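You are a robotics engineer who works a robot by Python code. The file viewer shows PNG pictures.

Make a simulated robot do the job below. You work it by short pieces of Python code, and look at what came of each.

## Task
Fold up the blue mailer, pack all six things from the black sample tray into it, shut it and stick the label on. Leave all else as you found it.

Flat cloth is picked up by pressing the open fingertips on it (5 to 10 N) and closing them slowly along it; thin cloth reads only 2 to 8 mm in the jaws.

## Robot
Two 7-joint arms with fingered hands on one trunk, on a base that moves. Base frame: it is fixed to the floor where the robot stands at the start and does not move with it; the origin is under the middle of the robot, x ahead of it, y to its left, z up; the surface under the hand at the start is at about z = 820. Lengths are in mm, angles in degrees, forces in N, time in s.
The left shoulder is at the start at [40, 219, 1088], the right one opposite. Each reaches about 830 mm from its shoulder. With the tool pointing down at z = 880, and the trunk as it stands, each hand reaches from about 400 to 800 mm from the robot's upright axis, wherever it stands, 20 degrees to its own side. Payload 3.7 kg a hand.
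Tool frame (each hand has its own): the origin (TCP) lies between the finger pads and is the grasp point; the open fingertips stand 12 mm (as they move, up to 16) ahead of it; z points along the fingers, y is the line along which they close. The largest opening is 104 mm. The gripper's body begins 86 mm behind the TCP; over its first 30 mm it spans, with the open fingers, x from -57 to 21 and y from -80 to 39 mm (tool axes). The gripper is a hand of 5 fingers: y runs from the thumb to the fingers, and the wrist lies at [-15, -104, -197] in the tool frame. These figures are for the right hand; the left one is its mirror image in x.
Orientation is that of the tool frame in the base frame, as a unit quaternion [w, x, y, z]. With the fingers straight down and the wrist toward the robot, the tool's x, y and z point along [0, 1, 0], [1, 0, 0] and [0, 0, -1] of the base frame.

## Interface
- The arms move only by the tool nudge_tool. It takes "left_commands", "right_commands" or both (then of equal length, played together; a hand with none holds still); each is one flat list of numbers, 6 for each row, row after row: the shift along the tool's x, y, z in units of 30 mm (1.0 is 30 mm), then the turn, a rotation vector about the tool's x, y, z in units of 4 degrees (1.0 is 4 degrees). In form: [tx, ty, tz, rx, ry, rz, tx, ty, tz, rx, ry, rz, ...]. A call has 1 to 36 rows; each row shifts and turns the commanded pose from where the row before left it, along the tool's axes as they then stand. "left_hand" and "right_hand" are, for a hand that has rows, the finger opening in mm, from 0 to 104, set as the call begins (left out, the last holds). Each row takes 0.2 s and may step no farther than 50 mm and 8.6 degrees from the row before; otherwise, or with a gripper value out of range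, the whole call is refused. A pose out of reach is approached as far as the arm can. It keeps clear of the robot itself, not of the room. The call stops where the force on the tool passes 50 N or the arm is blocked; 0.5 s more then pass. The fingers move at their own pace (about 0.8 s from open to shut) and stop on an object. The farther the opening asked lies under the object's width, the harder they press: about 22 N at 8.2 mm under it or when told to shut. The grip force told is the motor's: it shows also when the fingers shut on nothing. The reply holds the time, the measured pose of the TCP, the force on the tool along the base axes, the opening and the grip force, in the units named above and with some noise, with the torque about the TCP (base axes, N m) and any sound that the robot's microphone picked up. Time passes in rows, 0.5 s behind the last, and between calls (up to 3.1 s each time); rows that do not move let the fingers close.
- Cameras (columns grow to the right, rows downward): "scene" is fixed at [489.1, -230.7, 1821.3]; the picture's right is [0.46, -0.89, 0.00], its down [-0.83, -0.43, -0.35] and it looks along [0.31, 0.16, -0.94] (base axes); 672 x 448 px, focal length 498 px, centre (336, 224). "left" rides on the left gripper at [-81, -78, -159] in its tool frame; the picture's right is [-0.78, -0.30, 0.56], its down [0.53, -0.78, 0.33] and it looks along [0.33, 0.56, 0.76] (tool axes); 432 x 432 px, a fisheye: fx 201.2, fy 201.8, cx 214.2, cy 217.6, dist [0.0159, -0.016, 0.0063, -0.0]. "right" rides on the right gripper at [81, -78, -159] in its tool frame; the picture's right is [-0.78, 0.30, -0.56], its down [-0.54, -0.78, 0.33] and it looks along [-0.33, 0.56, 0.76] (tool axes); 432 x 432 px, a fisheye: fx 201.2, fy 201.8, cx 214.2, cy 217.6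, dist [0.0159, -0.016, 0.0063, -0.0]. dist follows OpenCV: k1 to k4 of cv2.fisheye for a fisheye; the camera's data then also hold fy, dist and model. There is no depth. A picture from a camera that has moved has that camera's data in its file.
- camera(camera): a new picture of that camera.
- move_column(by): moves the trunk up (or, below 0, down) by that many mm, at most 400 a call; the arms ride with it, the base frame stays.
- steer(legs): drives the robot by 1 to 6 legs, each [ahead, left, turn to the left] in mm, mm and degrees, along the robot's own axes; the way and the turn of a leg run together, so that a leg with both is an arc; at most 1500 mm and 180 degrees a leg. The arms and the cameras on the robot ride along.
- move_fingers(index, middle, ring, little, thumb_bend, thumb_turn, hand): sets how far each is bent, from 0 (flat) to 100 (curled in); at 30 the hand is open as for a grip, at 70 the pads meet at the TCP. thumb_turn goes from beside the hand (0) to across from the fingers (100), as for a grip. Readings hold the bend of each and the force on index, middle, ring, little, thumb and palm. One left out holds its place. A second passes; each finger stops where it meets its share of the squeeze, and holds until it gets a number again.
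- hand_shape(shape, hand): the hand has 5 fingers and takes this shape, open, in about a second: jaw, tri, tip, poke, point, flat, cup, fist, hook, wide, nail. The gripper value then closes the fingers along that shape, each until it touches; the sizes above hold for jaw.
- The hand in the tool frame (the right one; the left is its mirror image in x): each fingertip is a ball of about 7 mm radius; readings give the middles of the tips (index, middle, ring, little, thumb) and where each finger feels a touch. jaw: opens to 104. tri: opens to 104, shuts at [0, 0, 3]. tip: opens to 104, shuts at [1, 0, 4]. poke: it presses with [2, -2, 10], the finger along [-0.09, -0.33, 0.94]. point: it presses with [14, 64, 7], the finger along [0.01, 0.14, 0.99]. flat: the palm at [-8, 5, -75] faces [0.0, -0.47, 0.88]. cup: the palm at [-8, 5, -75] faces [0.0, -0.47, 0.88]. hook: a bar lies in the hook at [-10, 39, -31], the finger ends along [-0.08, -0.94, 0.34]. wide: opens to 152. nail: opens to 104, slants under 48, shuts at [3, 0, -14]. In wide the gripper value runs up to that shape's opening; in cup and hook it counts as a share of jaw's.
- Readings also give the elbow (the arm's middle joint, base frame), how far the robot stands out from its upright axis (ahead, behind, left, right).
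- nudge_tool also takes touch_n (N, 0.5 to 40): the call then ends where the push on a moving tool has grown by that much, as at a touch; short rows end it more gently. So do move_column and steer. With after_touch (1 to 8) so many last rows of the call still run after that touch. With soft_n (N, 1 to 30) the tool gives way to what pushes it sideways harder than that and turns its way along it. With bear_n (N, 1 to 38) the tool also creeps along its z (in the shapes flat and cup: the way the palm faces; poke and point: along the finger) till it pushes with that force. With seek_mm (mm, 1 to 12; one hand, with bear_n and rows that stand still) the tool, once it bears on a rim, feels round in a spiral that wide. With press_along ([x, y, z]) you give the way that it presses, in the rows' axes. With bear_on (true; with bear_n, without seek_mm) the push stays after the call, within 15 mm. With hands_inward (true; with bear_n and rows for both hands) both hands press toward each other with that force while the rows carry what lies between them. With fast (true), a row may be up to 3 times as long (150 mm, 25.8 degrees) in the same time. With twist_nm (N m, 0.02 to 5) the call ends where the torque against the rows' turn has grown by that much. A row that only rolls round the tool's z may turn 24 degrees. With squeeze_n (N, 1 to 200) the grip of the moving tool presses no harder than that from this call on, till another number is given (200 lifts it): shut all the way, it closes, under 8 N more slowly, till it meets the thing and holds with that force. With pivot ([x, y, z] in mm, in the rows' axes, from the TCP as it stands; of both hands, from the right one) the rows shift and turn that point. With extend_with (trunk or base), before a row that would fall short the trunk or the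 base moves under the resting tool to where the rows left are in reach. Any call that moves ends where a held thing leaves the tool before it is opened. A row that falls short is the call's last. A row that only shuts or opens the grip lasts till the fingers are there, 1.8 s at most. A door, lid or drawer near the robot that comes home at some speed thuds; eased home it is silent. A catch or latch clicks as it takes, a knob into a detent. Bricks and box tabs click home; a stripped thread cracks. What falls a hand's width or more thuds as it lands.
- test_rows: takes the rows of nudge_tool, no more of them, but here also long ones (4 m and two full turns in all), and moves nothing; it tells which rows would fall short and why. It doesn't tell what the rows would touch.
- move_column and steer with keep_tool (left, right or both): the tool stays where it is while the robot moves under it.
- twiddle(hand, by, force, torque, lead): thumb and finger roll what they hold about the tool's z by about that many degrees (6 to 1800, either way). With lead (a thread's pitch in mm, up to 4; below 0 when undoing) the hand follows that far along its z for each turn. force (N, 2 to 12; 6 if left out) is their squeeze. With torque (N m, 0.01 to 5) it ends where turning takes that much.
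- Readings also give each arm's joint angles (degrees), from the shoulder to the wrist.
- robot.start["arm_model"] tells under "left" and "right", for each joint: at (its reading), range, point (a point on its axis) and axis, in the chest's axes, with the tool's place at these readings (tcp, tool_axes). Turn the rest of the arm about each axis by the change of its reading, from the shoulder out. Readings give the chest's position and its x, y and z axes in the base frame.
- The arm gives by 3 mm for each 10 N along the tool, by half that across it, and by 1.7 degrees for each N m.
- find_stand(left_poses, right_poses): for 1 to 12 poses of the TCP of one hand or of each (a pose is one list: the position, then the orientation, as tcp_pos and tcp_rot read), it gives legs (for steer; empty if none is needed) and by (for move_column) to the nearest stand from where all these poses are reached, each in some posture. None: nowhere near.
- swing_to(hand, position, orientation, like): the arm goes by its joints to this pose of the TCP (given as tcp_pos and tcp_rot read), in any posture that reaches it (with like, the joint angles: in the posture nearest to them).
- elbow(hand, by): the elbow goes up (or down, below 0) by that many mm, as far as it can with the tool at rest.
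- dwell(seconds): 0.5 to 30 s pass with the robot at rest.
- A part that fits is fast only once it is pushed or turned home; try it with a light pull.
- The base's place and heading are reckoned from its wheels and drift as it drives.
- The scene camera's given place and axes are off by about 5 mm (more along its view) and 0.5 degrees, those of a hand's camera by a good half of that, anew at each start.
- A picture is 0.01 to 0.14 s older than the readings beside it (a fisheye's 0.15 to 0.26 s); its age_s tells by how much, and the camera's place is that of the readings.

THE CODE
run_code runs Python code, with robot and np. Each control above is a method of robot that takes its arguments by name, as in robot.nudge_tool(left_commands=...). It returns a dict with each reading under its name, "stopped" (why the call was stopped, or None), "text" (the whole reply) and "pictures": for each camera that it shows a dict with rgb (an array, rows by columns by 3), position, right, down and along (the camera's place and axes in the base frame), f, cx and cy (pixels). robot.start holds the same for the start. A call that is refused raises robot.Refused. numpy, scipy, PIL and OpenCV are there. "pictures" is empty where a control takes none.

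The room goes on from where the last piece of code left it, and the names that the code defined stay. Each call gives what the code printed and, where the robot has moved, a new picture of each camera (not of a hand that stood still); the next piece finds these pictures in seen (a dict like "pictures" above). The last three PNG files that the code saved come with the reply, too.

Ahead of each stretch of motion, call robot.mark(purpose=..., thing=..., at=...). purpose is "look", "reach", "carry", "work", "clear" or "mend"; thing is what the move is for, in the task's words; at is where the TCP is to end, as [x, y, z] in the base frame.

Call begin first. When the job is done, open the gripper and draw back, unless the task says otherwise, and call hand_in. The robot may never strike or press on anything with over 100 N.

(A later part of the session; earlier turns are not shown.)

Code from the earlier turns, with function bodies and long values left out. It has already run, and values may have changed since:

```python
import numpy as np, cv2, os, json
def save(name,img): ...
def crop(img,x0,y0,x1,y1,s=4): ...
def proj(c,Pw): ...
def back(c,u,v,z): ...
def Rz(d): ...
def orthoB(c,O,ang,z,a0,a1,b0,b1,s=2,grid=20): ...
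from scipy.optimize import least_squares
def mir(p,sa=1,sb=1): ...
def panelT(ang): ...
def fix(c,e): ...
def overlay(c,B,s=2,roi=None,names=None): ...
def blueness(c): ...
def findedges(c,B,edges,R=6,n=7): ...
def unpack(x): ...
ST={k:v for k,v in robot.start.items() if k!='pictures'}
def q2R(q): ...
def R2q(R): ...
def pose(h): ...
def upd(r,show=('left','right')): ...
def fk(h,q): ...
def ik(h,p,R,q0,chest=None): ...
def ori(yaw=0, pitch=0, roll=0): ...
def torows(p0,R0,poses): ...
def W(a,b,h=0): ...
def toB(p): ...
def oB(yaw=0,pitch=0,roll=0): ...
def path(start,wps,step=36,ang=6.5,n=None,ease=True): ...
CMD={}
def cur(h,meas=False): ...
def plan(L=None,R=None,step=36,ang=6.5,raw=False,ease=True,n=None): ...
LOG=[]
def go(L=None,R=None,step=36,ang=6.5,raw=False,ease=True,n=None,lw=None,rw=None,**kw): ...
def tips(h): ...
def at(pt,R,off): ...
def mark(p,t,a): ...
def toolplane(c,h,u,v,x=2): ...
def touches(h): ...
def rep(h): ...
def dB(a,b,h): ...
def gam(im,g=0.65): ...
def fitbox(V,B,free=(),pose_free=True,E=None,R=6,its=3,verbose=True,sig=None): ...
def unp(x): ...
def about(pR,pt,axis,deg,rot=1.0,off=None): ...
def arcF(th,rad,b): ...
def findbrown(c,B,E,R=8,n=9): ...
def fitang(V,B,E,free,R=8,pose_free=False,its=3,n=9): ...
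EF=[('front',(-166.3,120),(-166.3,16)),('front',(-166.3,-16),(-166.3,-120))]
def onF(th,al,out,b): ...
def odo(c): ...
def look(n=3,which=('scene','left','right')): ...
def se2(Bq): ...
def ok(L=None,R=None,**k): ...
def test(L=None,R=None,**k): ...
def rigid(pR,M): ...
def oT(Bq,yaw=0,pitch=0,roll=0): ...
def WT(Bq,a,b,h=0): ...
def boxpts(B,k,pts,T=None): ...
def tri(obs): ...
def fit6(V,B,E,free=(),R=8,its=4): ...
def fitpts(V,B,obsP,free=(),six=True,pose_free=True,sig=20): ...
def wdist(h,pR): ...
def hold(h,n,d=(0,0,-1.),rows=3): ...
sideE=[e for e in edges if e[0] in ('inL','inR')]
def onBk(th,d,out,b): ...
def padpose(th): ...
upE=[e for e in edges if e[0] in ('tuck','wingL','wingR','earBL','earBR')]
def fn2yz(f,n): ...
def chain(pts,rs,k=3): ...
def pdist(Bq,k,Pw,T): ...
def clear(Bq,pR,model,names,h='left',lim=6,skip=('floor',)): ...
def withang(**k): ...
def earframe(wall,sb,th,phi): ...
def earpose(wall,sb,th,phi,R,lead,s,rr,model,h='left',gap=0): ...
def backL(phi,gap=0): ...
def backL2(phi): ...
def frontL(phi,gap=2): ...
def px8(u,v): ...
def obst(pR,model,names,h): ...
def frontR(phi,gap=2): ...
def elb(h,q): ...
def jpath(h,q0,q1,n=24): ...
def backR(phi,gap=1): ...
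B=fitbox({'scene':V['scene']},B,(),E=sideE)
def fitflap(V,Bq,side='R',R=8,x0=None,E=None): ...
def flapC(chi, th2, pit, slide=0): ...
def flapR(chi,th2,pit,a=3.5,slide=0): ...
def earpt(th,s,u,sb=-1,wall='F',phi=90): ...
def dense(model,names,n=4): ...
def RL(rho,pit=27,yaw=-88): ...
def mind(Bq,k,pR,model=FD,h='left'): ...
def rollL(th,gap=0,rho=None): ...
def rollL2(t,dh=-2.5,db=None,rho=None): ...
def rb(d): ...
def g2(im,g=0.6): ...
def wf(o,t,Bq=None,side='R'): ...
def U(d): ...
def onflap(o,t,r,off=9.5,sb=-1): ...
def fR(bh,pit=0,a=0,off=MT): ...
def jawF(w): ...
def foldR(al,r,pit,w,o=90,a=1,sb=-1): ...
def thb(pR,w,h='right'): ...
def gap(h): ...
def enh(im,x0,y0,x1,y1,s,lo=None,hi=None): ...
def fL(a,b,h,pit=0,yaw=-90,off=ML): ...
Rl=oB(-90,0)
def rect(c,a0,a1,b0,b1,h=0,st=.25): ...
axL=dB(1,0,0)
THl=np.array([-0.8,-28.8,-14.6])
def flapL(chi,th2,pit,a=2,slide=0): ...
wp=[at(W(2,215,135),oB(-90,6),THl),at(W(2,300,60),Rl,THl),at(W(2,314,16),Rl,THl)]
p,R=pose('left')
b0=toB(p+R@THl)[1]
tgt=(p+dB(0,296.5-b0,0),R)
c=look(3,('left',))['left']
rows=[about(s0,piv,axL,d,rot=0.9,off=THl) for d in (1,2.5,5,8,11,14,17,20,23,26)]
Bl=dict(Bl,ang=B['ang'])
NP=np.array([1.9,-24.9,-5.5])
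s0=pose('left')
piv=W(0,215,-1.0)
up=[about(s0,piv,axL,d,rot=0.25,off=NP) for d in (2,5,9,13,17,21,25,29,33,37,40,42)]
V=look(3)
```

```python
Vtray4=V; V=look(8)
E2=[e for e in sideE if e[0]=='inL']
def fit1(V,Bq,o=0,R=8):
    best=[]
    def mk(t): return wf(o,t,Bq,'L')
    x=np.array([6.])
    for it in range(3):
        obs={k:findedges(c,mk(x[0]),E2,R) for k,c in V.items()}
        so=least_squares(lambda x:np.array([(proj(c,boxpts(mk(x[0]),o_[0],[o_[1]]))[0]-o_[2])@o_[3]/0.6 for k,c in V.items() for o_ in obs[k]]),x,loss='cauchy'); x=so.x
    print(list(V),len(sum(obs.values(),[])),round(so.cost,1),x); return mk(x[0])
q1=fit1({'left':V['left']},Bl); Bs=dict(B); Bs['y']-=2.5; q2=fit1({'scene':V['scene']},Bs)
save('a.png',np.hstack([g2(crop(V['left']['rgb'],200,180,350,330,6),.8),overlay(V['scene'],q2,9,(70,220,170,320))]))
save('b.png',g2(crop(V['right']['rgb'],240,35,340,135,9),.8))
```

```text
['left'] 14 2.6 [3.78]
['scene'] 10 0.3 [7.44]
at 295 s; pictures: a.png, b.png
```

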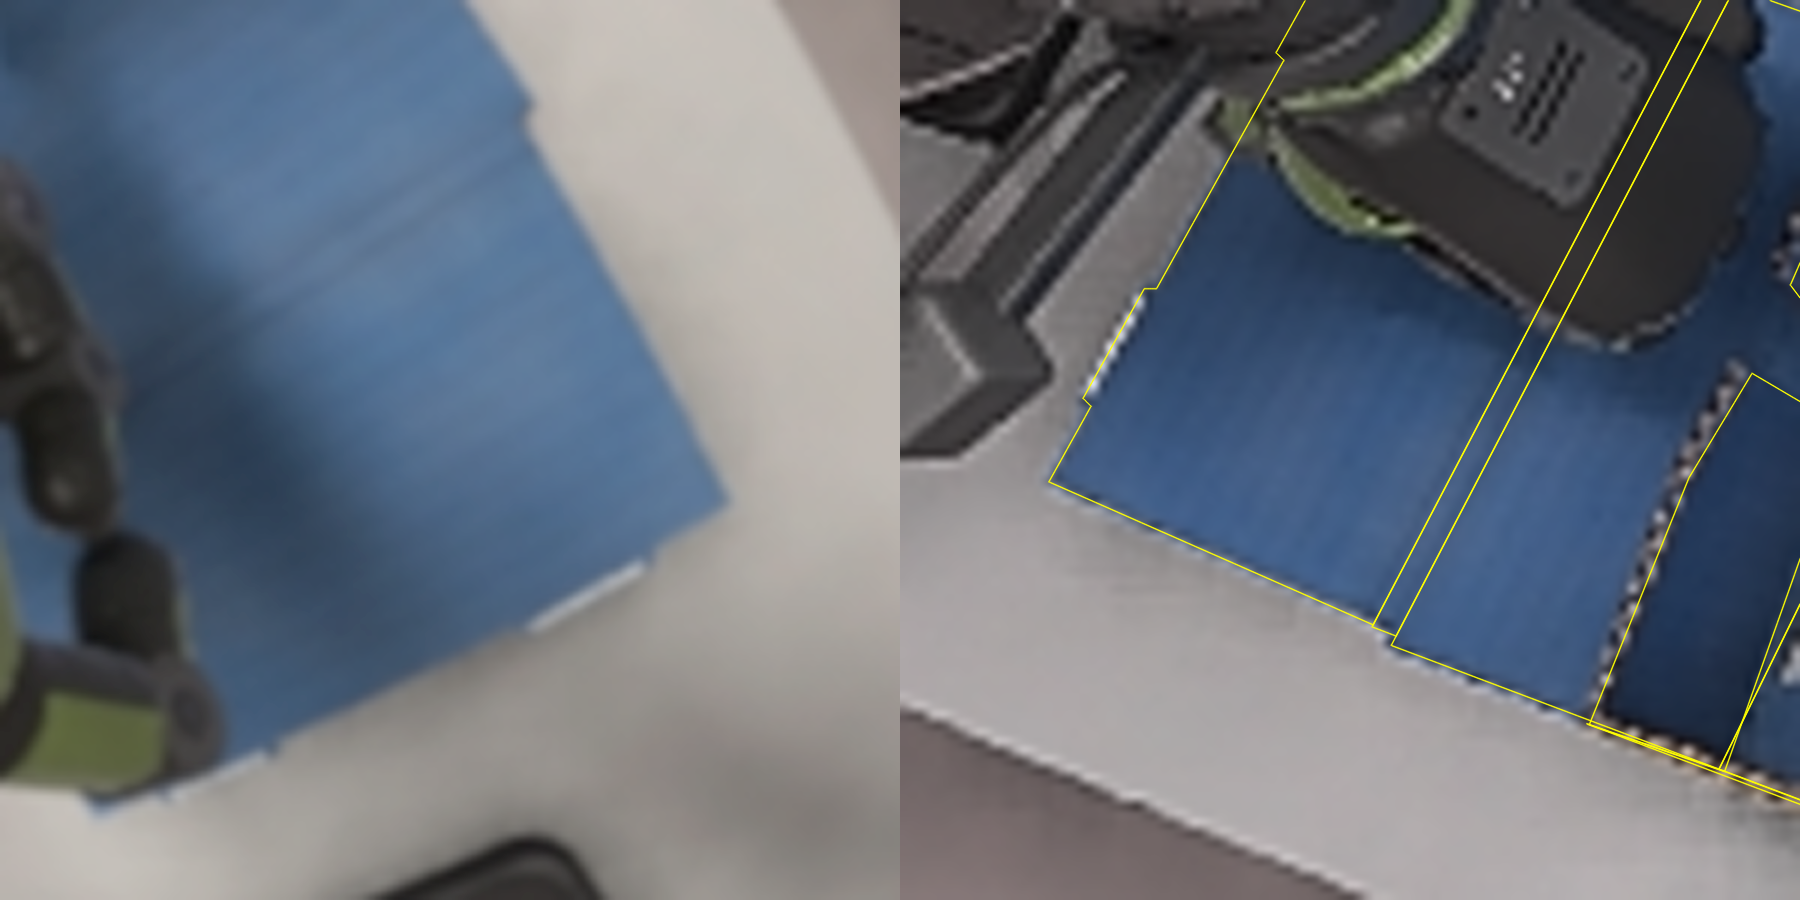

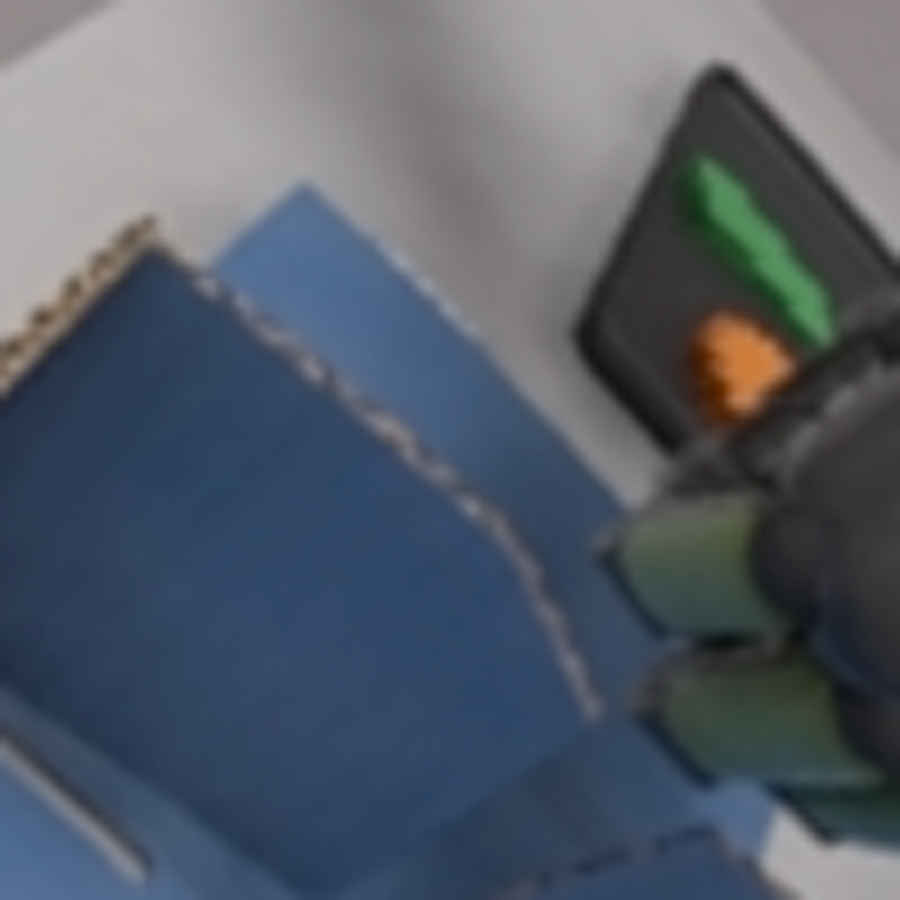

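```python
THl=np.array([-1.2,-28.2,-15.0]); CMD.pop('left',None); R15=oB(-90,15)
wp=[at(W(2,275,70),oB(-90,-12),THl),at(W(2,314,35),oB(-90,6),THl),at(W(2,318,12),R15,THl)]
assert ok(L=wp+[at(W(2,300,6),R15,THl)])
mark('mend','left side flap of the blue mailer',at(W(2,302,6),R15,THl)[0])
go(L=wp,step=24,ang=6); rep('left')
CMD.pop('left',None)
go(L=[at(W(2,314,6),R15,THl),at(W(2,301.5,5.5),R15,THl)],step=3,ease=False); rep('left')
c=look(3,('left',))['left']; save('a.png',crop(c['rgb'],140,170,310,340,5))
```

```text
10 rows: every row is in reach
t 297.6 stopped: None | left joints allow a turn about the tool's z of: [120.0, -210.0]
  left pos [575.4, 340.0, 827.7] F [0.7, -0.8, -0.4] M [0.02, 0.02, 0.0] w 1.1 ff [0.0, 0.0, 0.0, 0.0, 1.1, 0.0] gf 1.0
   left rows 10 box [  3.2 288.1   4.8] err [-0.1  1.2 -0. ] 0.1
  tips [[-1.6, 310.8, 25.9], [1.3, 318.7, 12.0]] tool [-4.8, -16.4, -26.3] [-1.9, -27.7, -14.9]
   left_touch: [-, -, -, -, [-0.1, -58.2, -21.6]]
    finger 4 box [  3.1 349.9  10.5]
t 299.4 stopped: None | left joints allow a turn about the tool's z of: [130.0, -200.0]
  left pos [576.0, 322.9, 822.5] F [0.1, 2.1, 1.1] M [0.06, 0.02, 0.01] w 1.8 ff [0.0, 0.0, 0.0, 0.0, 2.5, 0.1] gf 1.2
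   left rows 7 box [  1.5 271.1  -0.4] err [-1.7  0.5  1.3] 0.1
  tips [[-3.3, 293.8, 20.7], [1.2, 303.0, 6.4]] tool [-4.8, -16.4, -26.3] [-0.4, -29.0, -14.9]
   left_touch: [-, -, -, -, [-1.0, -22.1, -14.7]]
    finger 4 box [  0.5 296.3   8. ]
at 299 s; pictures: scene, left, a.png
```

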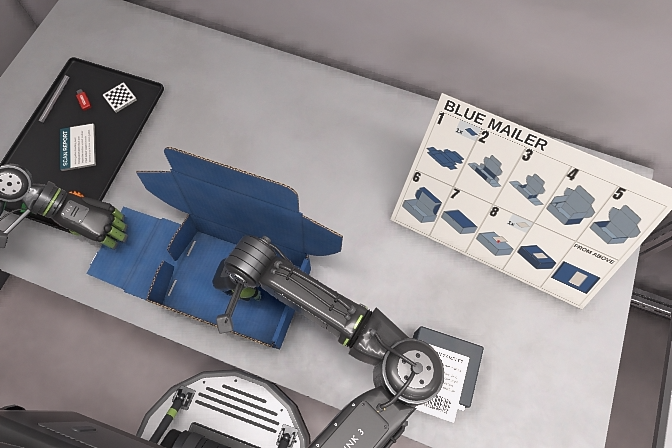

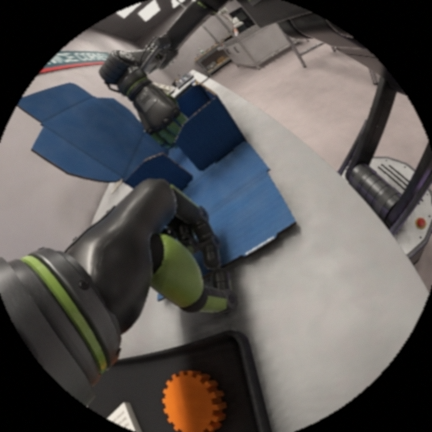

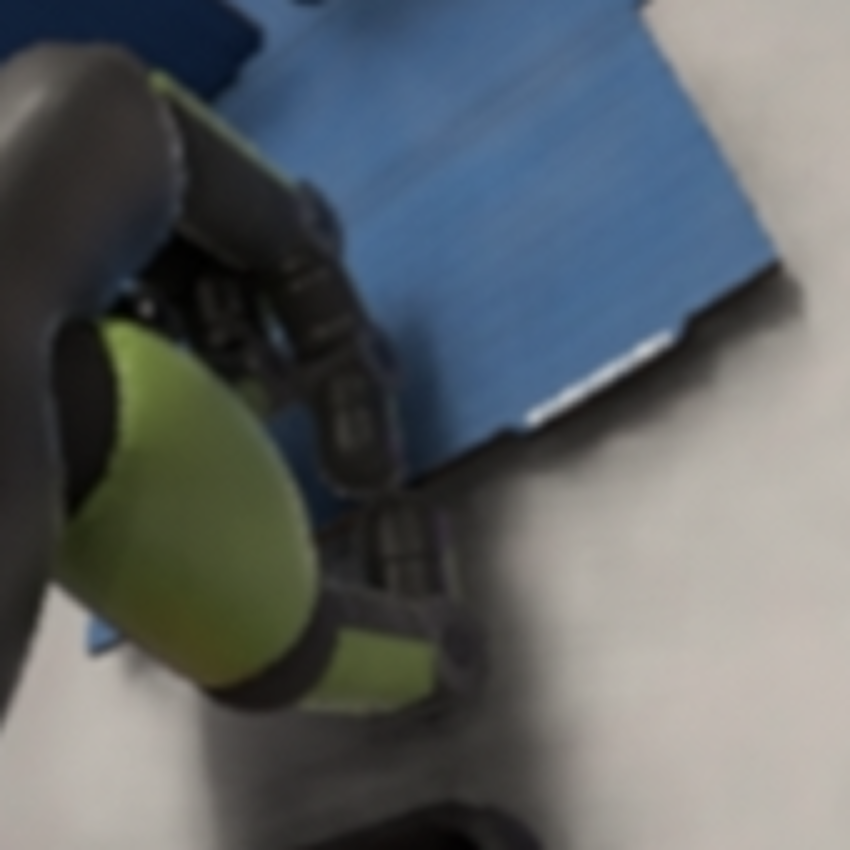

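```python
CP=np.array([-1.0,-22.1,-14.7]); CMD.pop('left',None)
def stripL(t,r,pit): x=r*U(t); return at(W(1,214.5+x[0],x[1]-1.5),oB(-90,pit),CP)
rows=[stripL(t,r,pit) for t,r,pit in ((8,81.5,15),(10.5,81,16),(14,80.5,17.5),(18,80,19.5),(22,79.5,21.5),(26,79,23.5),(30,78,25.5),(34,76.5,27),(37,74.5,28),(39,72,28),(40,69,28))]
print(np.round(toB(pose('left')[0]+pose('left')[1]@CP),1),[np.round(toB(x[0]+x[1]@CP),1).tolist() for x in rows[::5]])
assert ok(L=rows,raw=True)
mark('work','left side flap of the blue mailer',rows[-1][0])
go(L=rows,raw=True,lw=40); rep('left')
V=look(3); save('a.png',np.hstack([overlay(V['left'],wf(5,35,Bl,'L'),2),crop(V['right']['rgb'],200,30,400,230,4.32)]))
```

```text
[  0.5 296.3   8. ] [[1.0, 295.2, 9.8], [1.0, 285.5, 33.1], [1.0, 267.4, 42.9]]
11 rows: every row is in reach
t 301.9 stopped: None | left joints allow a turn about the tool's z of: [120.0, -60.0]
  left pos [582.3, 291.9, 862.2] F [-0.4, 0.8, -0.6] M [-0.06, 0.01, 0.02] w 41.3 ff [0.1, 0.0, 0.0, 0.1, 1.0, 0.0] gf 0.0
   left rows 11 box [  3.7 239.5  39.3] err [ 1.8 -1.2 -1. ] 0.2
  tips [[2.3, 221.5, 62.8], [1.7, 271.9, 40.2]] tool [-1.4, 27.0, -12.3] [-2.0, -28.2, -16.0]
   left_touch: [-, -, -, -, [-1.9, -22.3, -19.7]]
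    finger 4 box [  1.8 268.5  46.2]
at 302 s; pictures: scene, left, a.png
```

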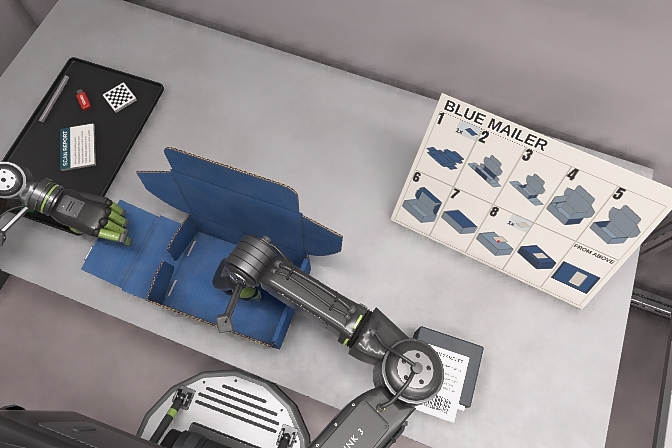

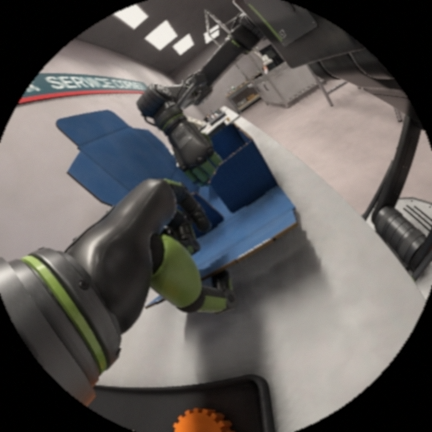

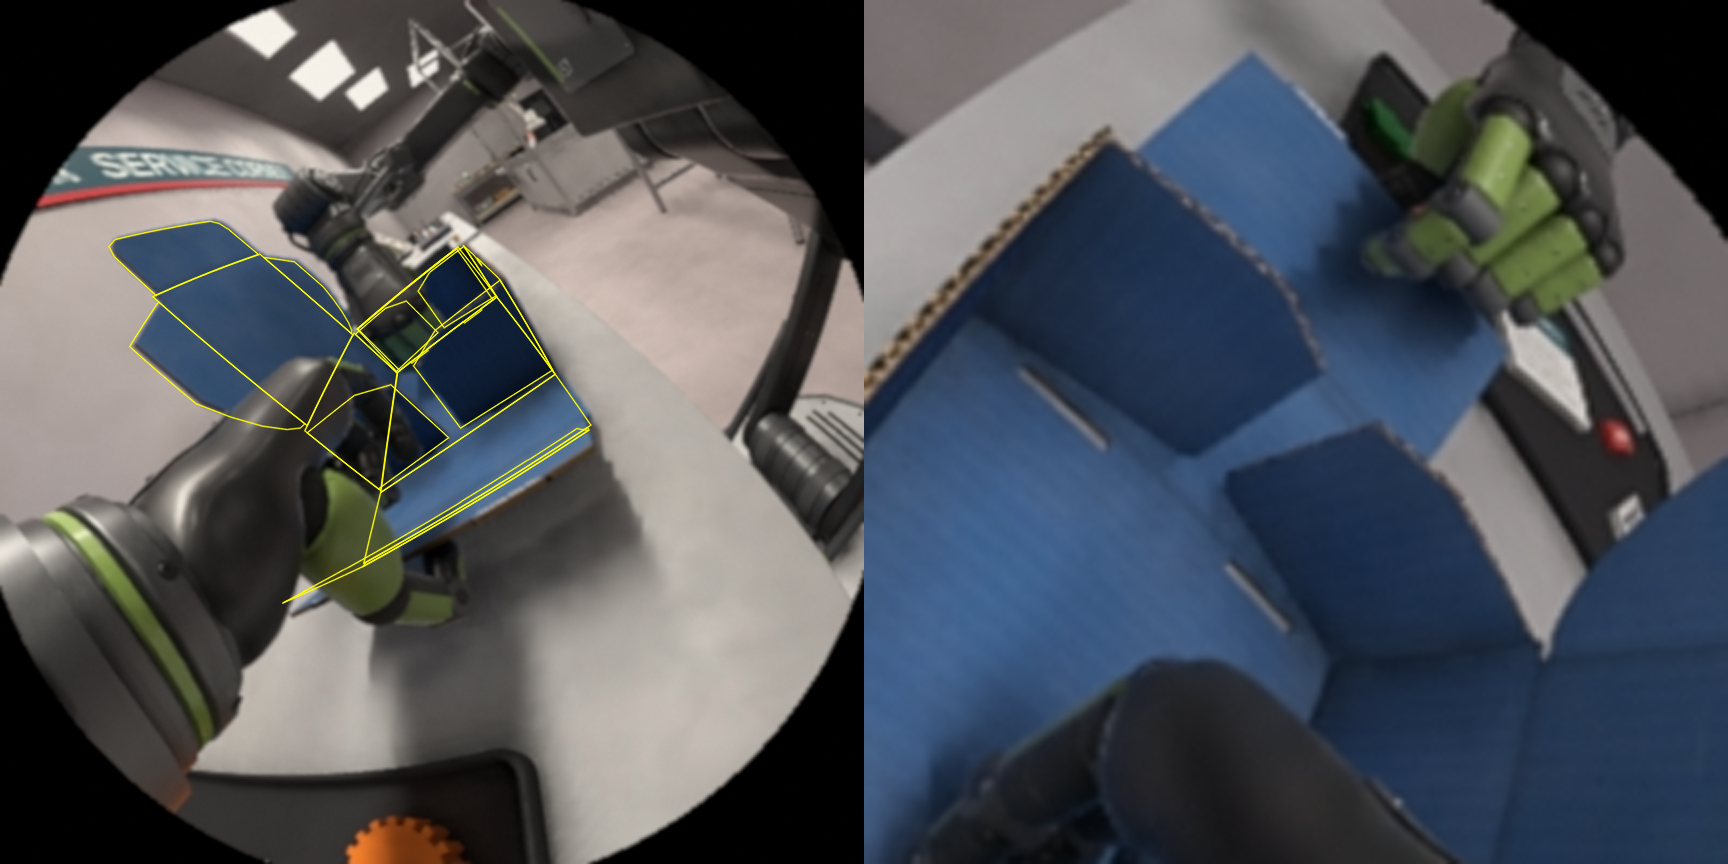

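```python
def onL(o,t,r,off=9.0): x=onflap(o,t,r,off,1); return np.array([x[0]+4.0,x[1]])
def thumbL(o,t,r,pit): bh=onL(o,t,r,8.5); return at(W(2,bh[0],bh[1]),oB(-90,pit),THl)
print(onL(8,24,62,8.5)); CMD.pop('left',None)
wp=[thumbL(o,np.interp(o,[8,30,80],[24,28,33]),62,np.interp(o,[8,45,80],[28,20,10])) for o in (16,28,40,52,64,74,82)]
assert ok(L=wp)
mark('work','left side wall of the blue mailer',wp[-1][0])
go(L=wp,step=16,ang=4); rep('left')
V=look(3); fitang({'scene':V['scene']},B,EF,['front']); fitbox({'scene':V['scene']},B,free=['back','lid'],pose_free=False,E=upE,R=10)
save('a.png',np.hstack([overlay(V['left'],wf(82,33,Bl,'L'),2),crop(V['right']['rgb'],0,0,432,432,2)]))
```

```text
[274.13  37.54]
7 rows: every row is in reach
t 305.0 stopped: None | left joints allow a turn about the tool's z of: [160.0, -180.0]
  left pos [601.9, 147.6, 958.4] F [0.0, 1.4, 0.8] M [0.01, 0.01, -0.02] w 40.7 ff [0.0, 0.1, 0.1, 0.0, 0.8, 0.0] gf 0.2
   left rows 13 box [  3.9  93.9 135.5] err [0.4 1.7 0.4] 0.1
  tips [[2.5, 69.5, 152.3], [-1.0, 123.9, 145.9]] tool [-1.4, 27.0, -12.3] [-4.8, -27.7, -15.5]
   left_touch: [-, -, -, -, [-1.8, -23.3, -6.4]]
    finger 4 box [  2.  118.  137.7]
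{'scene': 16} cost 0.3 {'front': 85.4}
{'scene': 33} cost 14.8 [610.57  54.01   7.65  84.36   0.42]
at 305 s; pictures: scene, left, a.png
```

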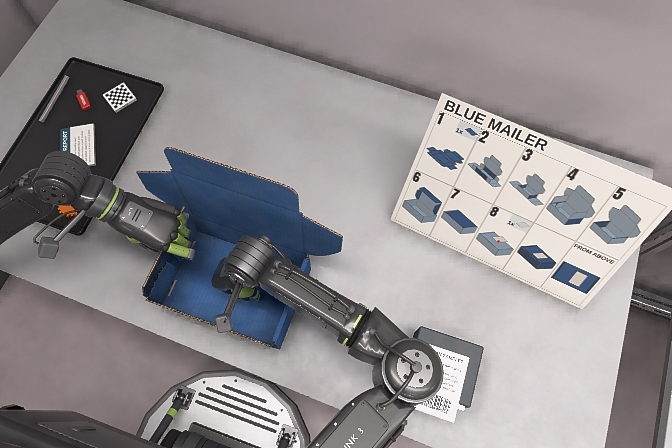

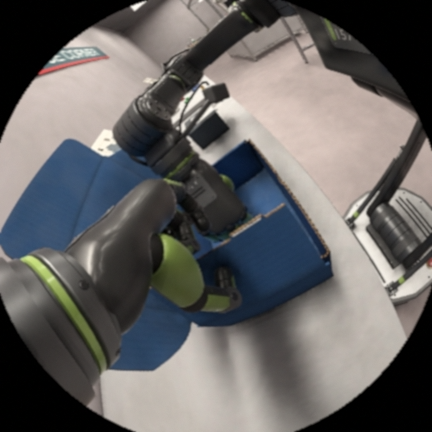

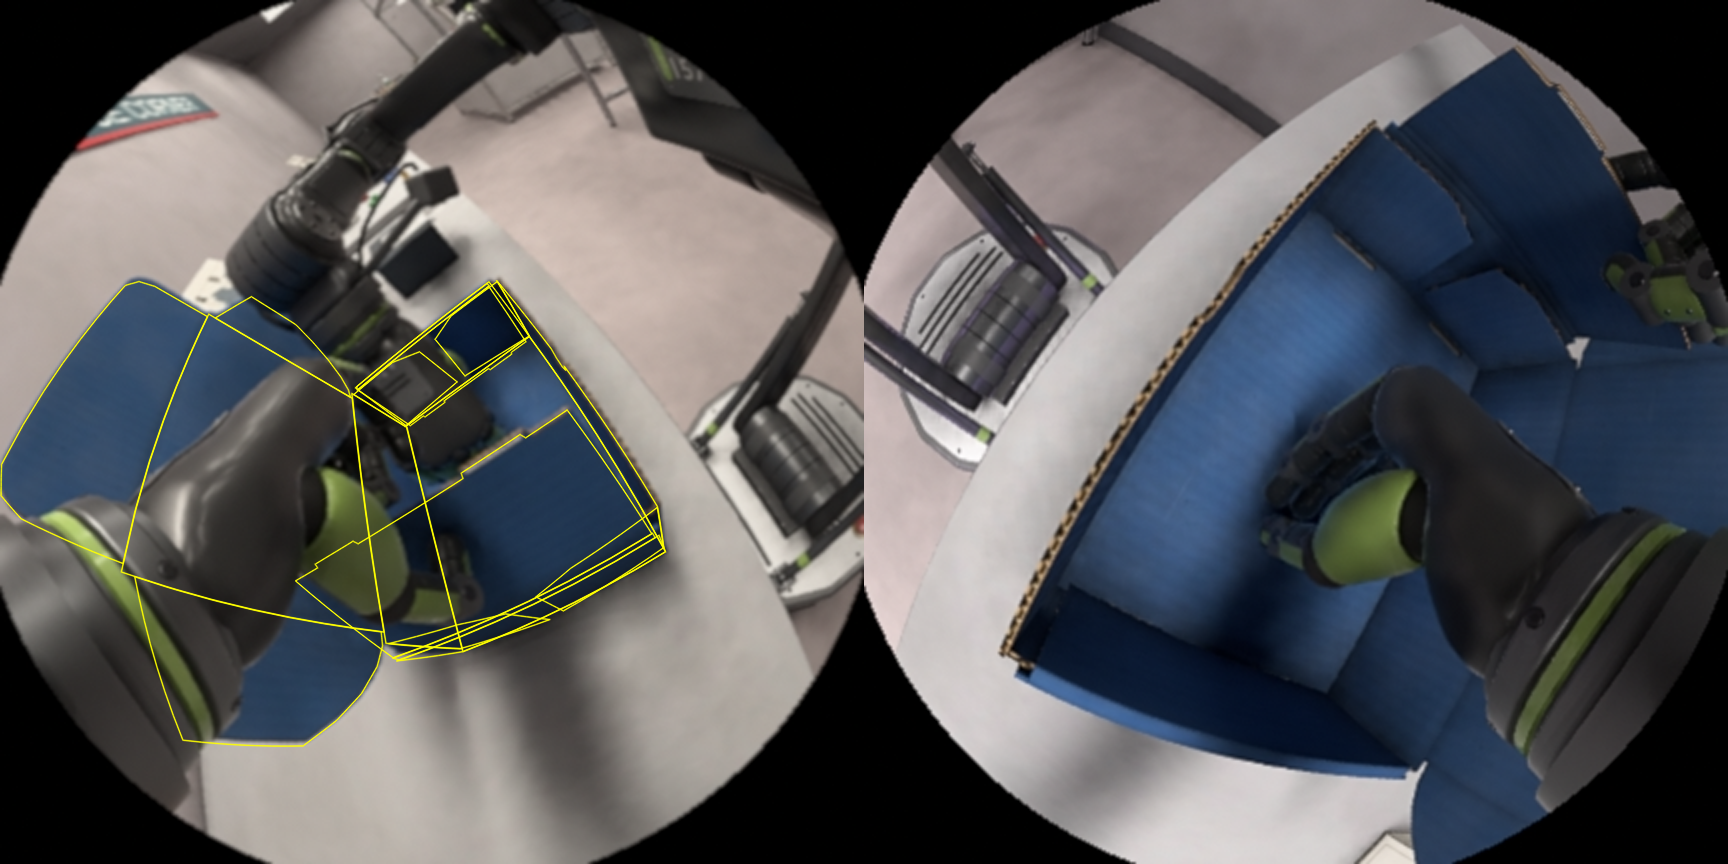

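```python
B['ang'].update(earBL=88,earFL=88,front=85.4,back=85,lid=-0.5)
wp=[thumbL(o,t,r,pit) for o,t,r,pit in ((70,31,62,13),(56,27,63,17),(44,21,66,20),(34,15,74,22))]+[at(W(2,292,98),oB(-90,20),THl),(W(-6,335,112),oB(-90,18)),(W(-10,362,104),oB(-90,18))]
assert ok(L=wp)
mark('reach','left side flap of the blue mailer',W(-10,335,60))
go(L=wp,step=26,ang=5)
upd(robot.hand_shape(shape='jaw',hand='left'),('left',))
V=look(4)
EIL=[('inL',(-78,299),(-62,299)),('inL',(-28,299),(28,299)),('inL',(62,299),(78,299))]
q2=fitflap({'scene':V['scene']},Bs,'L',x0=[38,14],R=8)
q1=fitang({'left':V['left']},wf(q2['ang']['outL'],2*q2['ang']['inL'],Bl,'L'),EIL,['outL'],R=12,n=5)
print(np.round([toB(p) for p in boxpts(q1,'inL',[(0,299)])],1),np.round([toB(p) for p in boxpts(q2,'inL',[(0,299)])],1))
save('a.png',np.hstack([overlay(V['left'],q1,2),overlay(V['scene'],q2,4.32,(40,160,240,360))]))
```

```text
9 rows: every row is in reach
t 307.9 stopped: None | left joints allow a turn about the tool's z of: [100.0, -100.0]
  left pos [550.9, 412.9, 928.0] F [-0.4, -0.2, 0.0] M [-0.01, -0.01, -0.02] w 40.0 ff [0.1, 0.0, 0.0, 0.0, 0.0, 0.1] gf 0.0
   left rows 12 box [-11.3 363.6 105.1] err [-1.5  1.4  1.1] 0.1
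t 308.8 stopped: None | 
  left pos [550.4, 411.2, 927.5] F [0.0, -1.1, 0.4] M [0.02, 0.02, -0.01] w 94.5 ff [0.1, 0.1, 0.1, 0.0, 0.0, 0.1] gf 0.0
{'scene': 25} 1.7 [35.  13.4]
{'left': 7} cost 0.1 {'outL': 33.9}
[[  2.4 257.1 107.8]] [[ -0.3 248.2 110.2]]
at 309 s; pictures: scene, left, a.png
```

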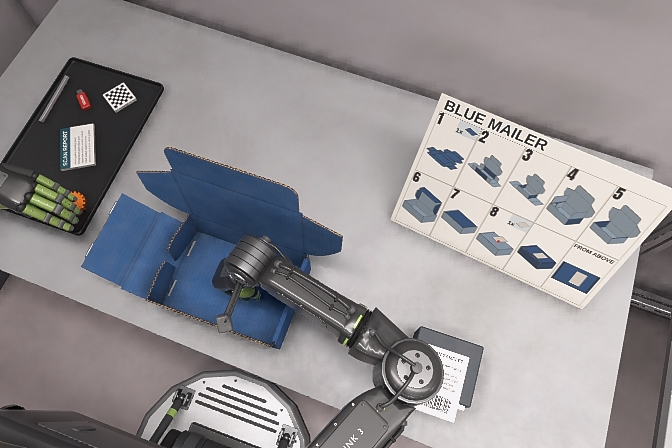

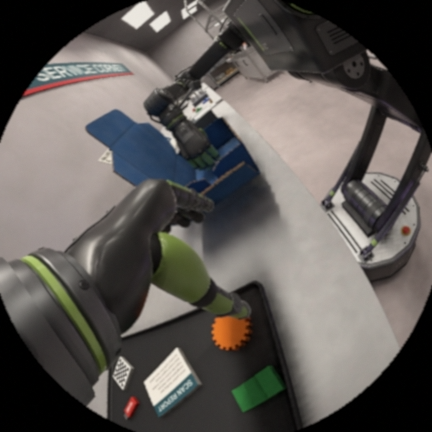

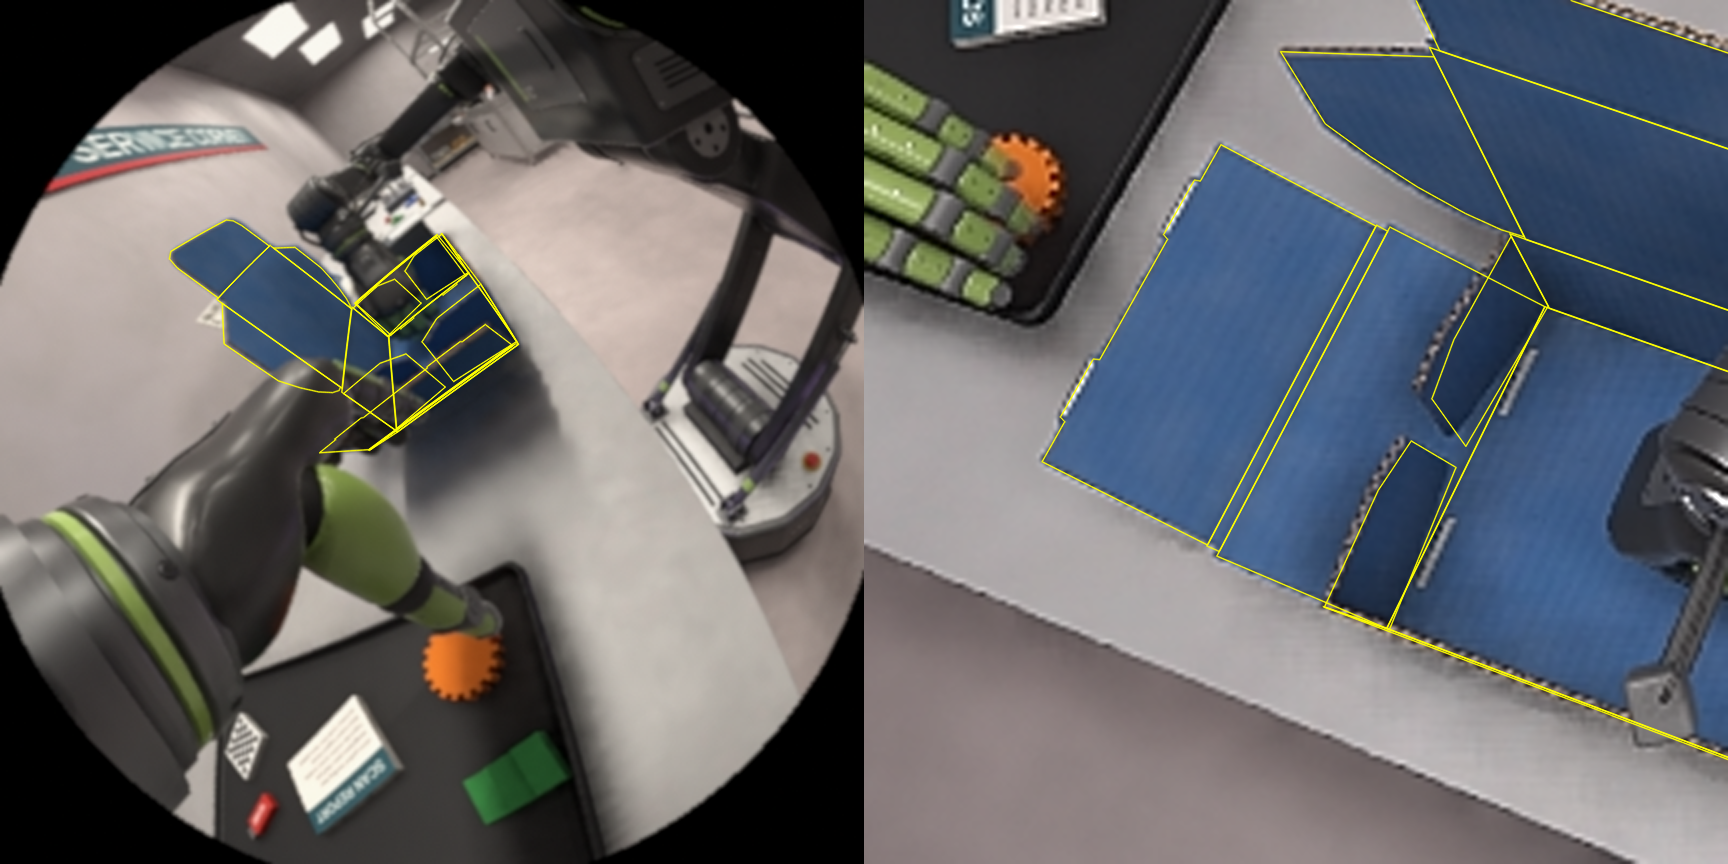

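```python
Vtray5=V; B['ang'].update(outL=34,topL=6.7,inL=6.7)
w=66
def jawL(w): return np.array([11,w/2+7,4.])
def tipL(bh,pit,a=1,w=66): return at(W(a,bh[0],bh[1]),oB(-90,pit),jawL(w))
def foldL(al,r,pit,o=90,w=66): return tipL(onL(o,al-o,r),pit,1,w)
p,R=pose('right'); CMD['right']=(p+np.array([0,0,-8.]),R); CMD.pop('left',None)
Rh=oB(90,-4)
rw_=[(p+dB(0,-2,7),R),(W(-4,-50,22),oB(90,-9)),(W(-4,-56,15),Rh)]
lw_=[tipL((295,100),23),tipL((279,82),27)]
st1=[tipL(onL(o,t,82,0)+[10,-26],27) for o,t in ((36,14),(46,20),(58,26))]+[foldL(101,56,27,70),foldL(118,56,28,86),foldL(132,56,29),foldL(147,56,31),foldL(160,56.5,31)]
st2=[foldL(169,58,27),foldL(180,60,19.5),foldL(192,62.5,10),foldL(205,65,1),foldL(215,66,-3)]
for p_ in lw_+st1+st2: print(np.round(toB(p_[0])),thb(p_,w),wdist('left',p_))
assert ok(L=lw_+st1+st2)
mark('reach','floor and left side flap of the blue mailer',lw_[-1][0])
go(L=lw_,R=rw_,n=5,lw=w)
mark('work','floor of the blue mailer (hold it down)',W(-4,-56,11))
hold('right',30,rows=4)
mark('work','left inner wall of the blue mailer',st2[-1][0])
go(L=st1,step=17,ang=5); rep('left'); print(ST['right_wrist_force'])
V=look(2); Bq=wf(90,70,Bl,'L'); save('a.png',np.hstack([overlay(V['left'],Bq,2),crop(V['right']['rgb'],0,0,432,432,2)])); save('b.png',overlay(V['scene'],wf(90,70,Bs,'L'),4,(70,130,350,370)))
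```

```text
[-10. 333.  88.] [-10.  370.3  70.2] (461, [5.0, 506.0, 229.0])
[-10. 316.  67.] [-10.  352.1  47. ] (460, [5.0, 499.0, 196.0])
[-10. 301.  73.] [-10.  336.8  52.3] (451, [5.0, 483.0, 201.0])
[-10. 271.  96.] [-10.  307.1  76. ] (431, [5.0, 454.0, 225.0])
[-10. 232. 114.] [-10.  267.5  93.8] (410, [5.0, 414.0, 243.0])
[-10. 195. 123.] [-10.  230.3 102.8] (393, [5.0, 377.0, 251.0])
[-10. 154. 124.] [-10.  189.3 103.1] (380, [5.0, 338.0, 249.0])
[-10. 135. 117.] [-10.  169.6  95.7] (376, [5.0, 321.0, 239.0])
[-10. 122. 106.] [-10.  156.2  83.3] (375, [5.0, 313.0, 221.0])
[-10. 114.  96.] [-10.  147.7  72.7] (375, [5.0, 304.0, 211.0])
[-10. 109.  90.] [-10.  144.7  69.5] (371, [5.0, 291.0, 218.0])
[-10. 105.  84.] [-10.  143.5  68.1] (366, [5.0, 269.0, 235.0])
[-10. 103.  77.] [-10.  143.1  67.5] (362, [5.0, 240.0, 253.0])
[-10. 103.  67.] [-10.  143.9  64.5] (362, [5.0, 210.0, 262.0])
[-10. 106.  58.] [-10.  146.9  58.5] (362, [5.0, 199.0, 261.0])
15 rows: every row is in reach
t 311.1 stopped: None | left joints allow a turn about the tool's z of: [110.0, -110.0] / right joints allow a turn about the tool's z of: [160.0, -170.0]
  left pos [560.8, 368.2, 890.4] F [0.7, -0.4, -0.2] M [0.0, -0.05, 0.02] w 66.7 ff [0.0, 0.0, 0.1, 0.1, 0.1, 0.0] gf 0.1
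  right pos [613.4, -7.7, 838.1] F [0.0, -0.2, -0.2] M [-0.02, -0.01, 0.01] w 5.8 ff [0.0, 0.1, 0.0, 0.1, 0.0, 0.0] gf 0.0
   left rows 5 box [ -7.5 318.   67.5] err [2.3 1.9 0.1] 0.2
   right rows 5 box [ -5.4 -61.5  15.2] err [-0.7 -5.7  0.2] 0.6
t 312.4 stopped: None | right joints allow a turn about the tool's z of: [160.0, -170.0]
  right pos [612.2, -3.1, 834.7] F [-1.8, 0.6, 29.1] M [0.03, 0.21, -0.04] w 5.1 ff [21.4, 2.1, 0.1, 0.0, 5.8, 0.0] gf 0.1
   right_touch: [[9.7, 7.0, 11.1], [-6.0, 5.5, 10.7], -, -, [2.6, -15.8, 12.0]]
    finger 0 box [-15.6 -50.6   0.2]
    finger 1 box [  0.1 -52.1   0.7]
    finger 4 box [ -8.6 -73.4   0.9]
t 315.9 stopped: None | left joints allow a turn about the tool's z of: [150.0, -180.0]
  left pos [585.4, 164.8, 919.1] F [0.5, 1.7, 1.5] M [-0.09, 0.0, 0.01] w 66.8 ff [0.0, 2.1, 0.0, 0.1, 0.0, 0.1] gf 0.0
   left rows 15 box [-10.2 113.2  96.2] err [-0.1 -0.5  0.7] 0.3
  tips [[-16.3, 77.2, 113.2], [-9.9, 146.4, 73.5]] tool [-5.9, 39.6, 3.8] [0.1, -40.2, 2.4]
   left_touch: [-, [9.8, 39.2, 12.1], -, -, -]
    finger 1 box [ -0.6  73.2 105.9]
[-1.9, 1.6, 28.8]
at 316 s; pictures: scene, right, left, a.png, b.png
```

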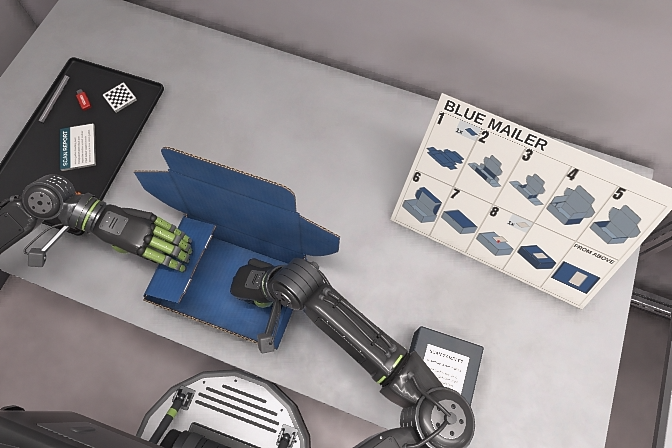

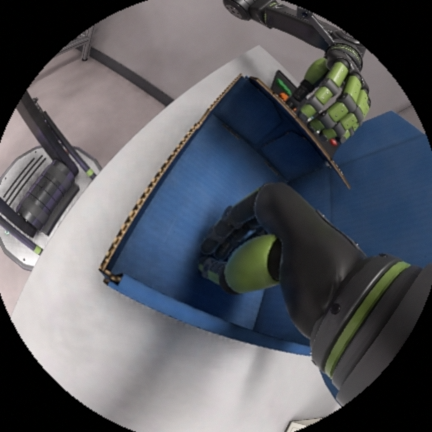

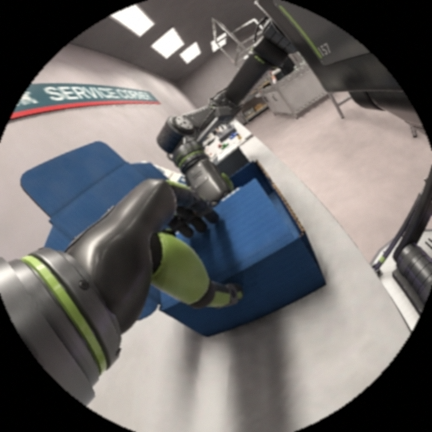

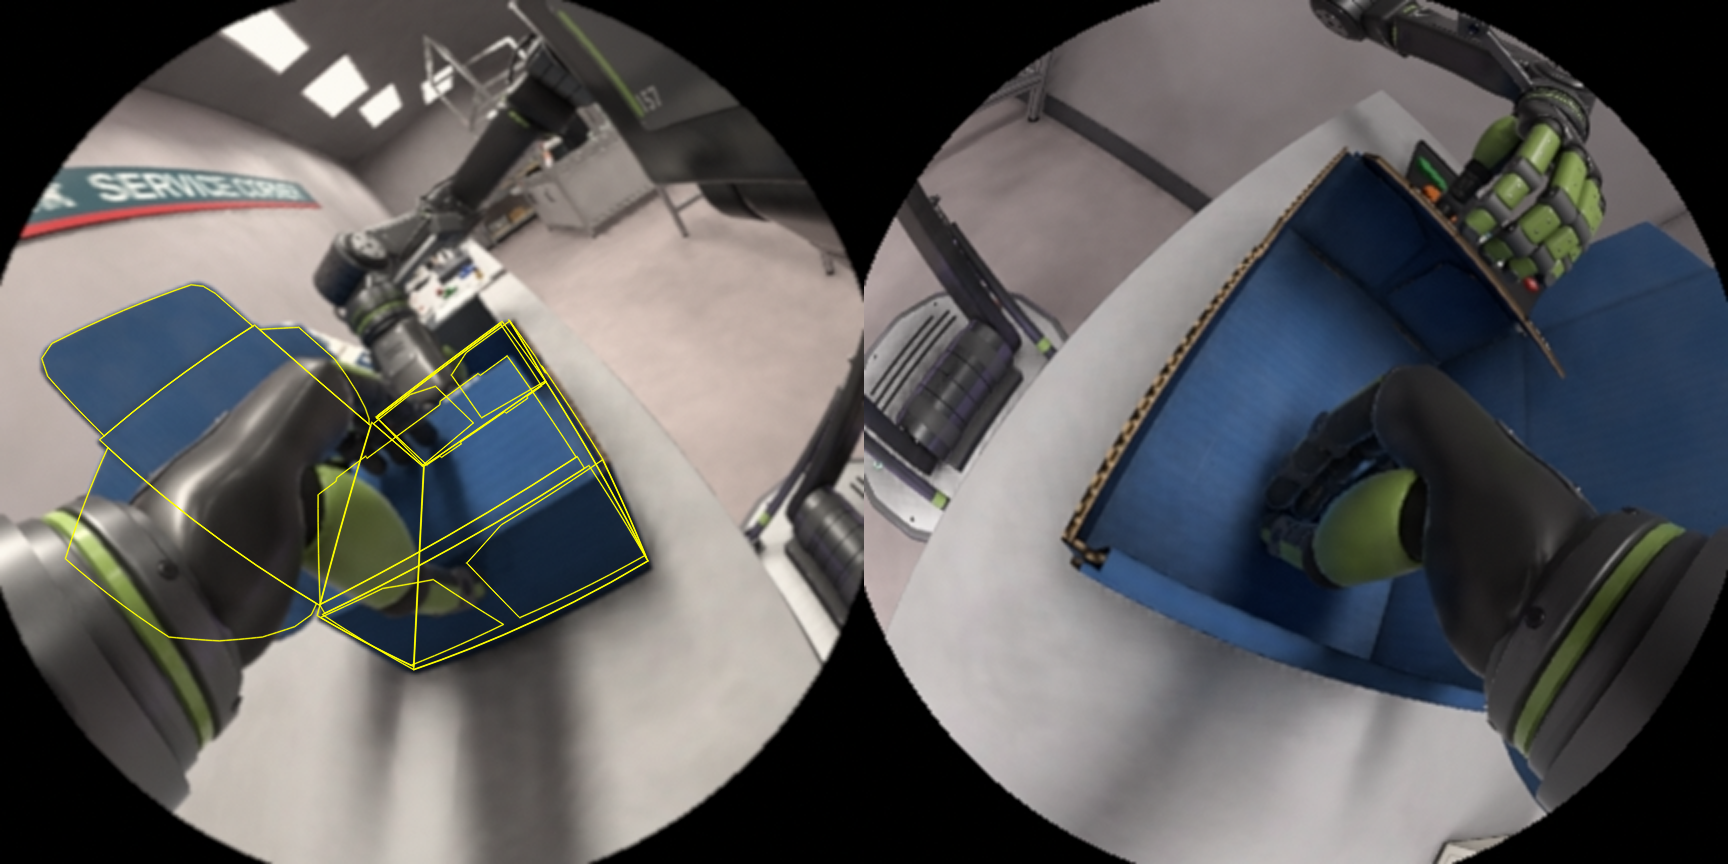

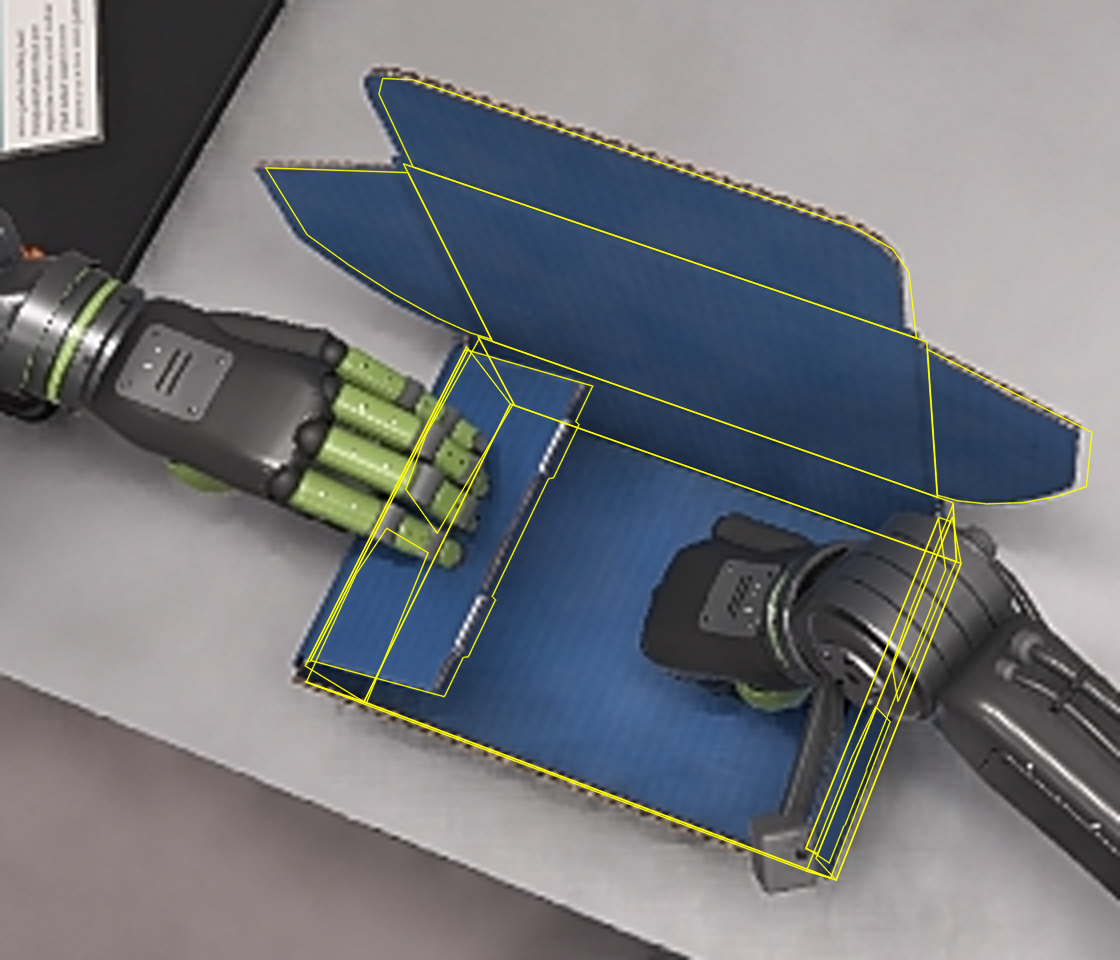

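```python
Bl=fitbox({'left':V['left']},wf(90,70,Bl,'L'),E=[('outL',(-80,129),(60,129)),('outL',(-85.3,140),(-85.3,200))],R=5) if False else Bl
sh=dB(0,3,0); st2=[(p+sh,R) for p,R in st2]
go(L=st2,step=5,ang=4,ease=False,touch_n=8); rep('left')
r=robot.move_fingers(hand='left',index=63,middle=63,ring=63,little=60); upd(r,('left',)); LOG.append(r); rep('left'); print(ST['left_bend'])
V=look(3); save('a.png',np.hstack([crop(V['left']['rgb'],0,0,432,432,2),g2(crop(V['right']['rgb'],180,50,380,250,4.32))]))
```

```text
t 318.3 stopped: None | left joints allow a turn about the tool's z of: [160.0, -170.0]
  left pos [586.8, 161.4, 883.3] F [0.5, -0.4, 2.1] M [-0.11, 0.0, 0.0] w 66.9 ff [0.0, 2.3, 0.0, 0.0, 0.1, 0.0] gf 0.0
   left rows 10 box [ -9.3 109.6  60.4] err [0.6 0.8 2. ] 0.3
  tips [[-15.2, 70.2, 54.7], [-9.1, 149.9, 59.9]] tool [-5.9, 39.6, 3.8] [0.1, -40.2, 2.4]
   left_touch: [-, [10.6, 40.0, 11.9], -, -, -]
    finger 1 box [ 1.3 70.2 46.6]
t 319.6 stopped: None | 
  left pos [588.1, 159.6, 882.5] F [1.1, -4.1, 1.9] M [-0.02, -0.06, -0.12] w 48.8 ff [0.0, 0.0, 3.4, 0.0, 0.0, 0.1] gf 1.3
  tips [[-16.6, 85.3, 52.1], [-8.7, 148.7, 59.1]] tool [-8.3, 22.7, 6.4] [-0.6, -41.0, 2.5]
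   left_touch: [-, -, [32.1, 13.4, 8.9], -, -]
    finger 2 box [23.8 94.6 50. ]
[57.0, 54.0, 64.0, 56.0, 46.0, 99.0]
at 320 s; pictures: scene, left, a.png
```

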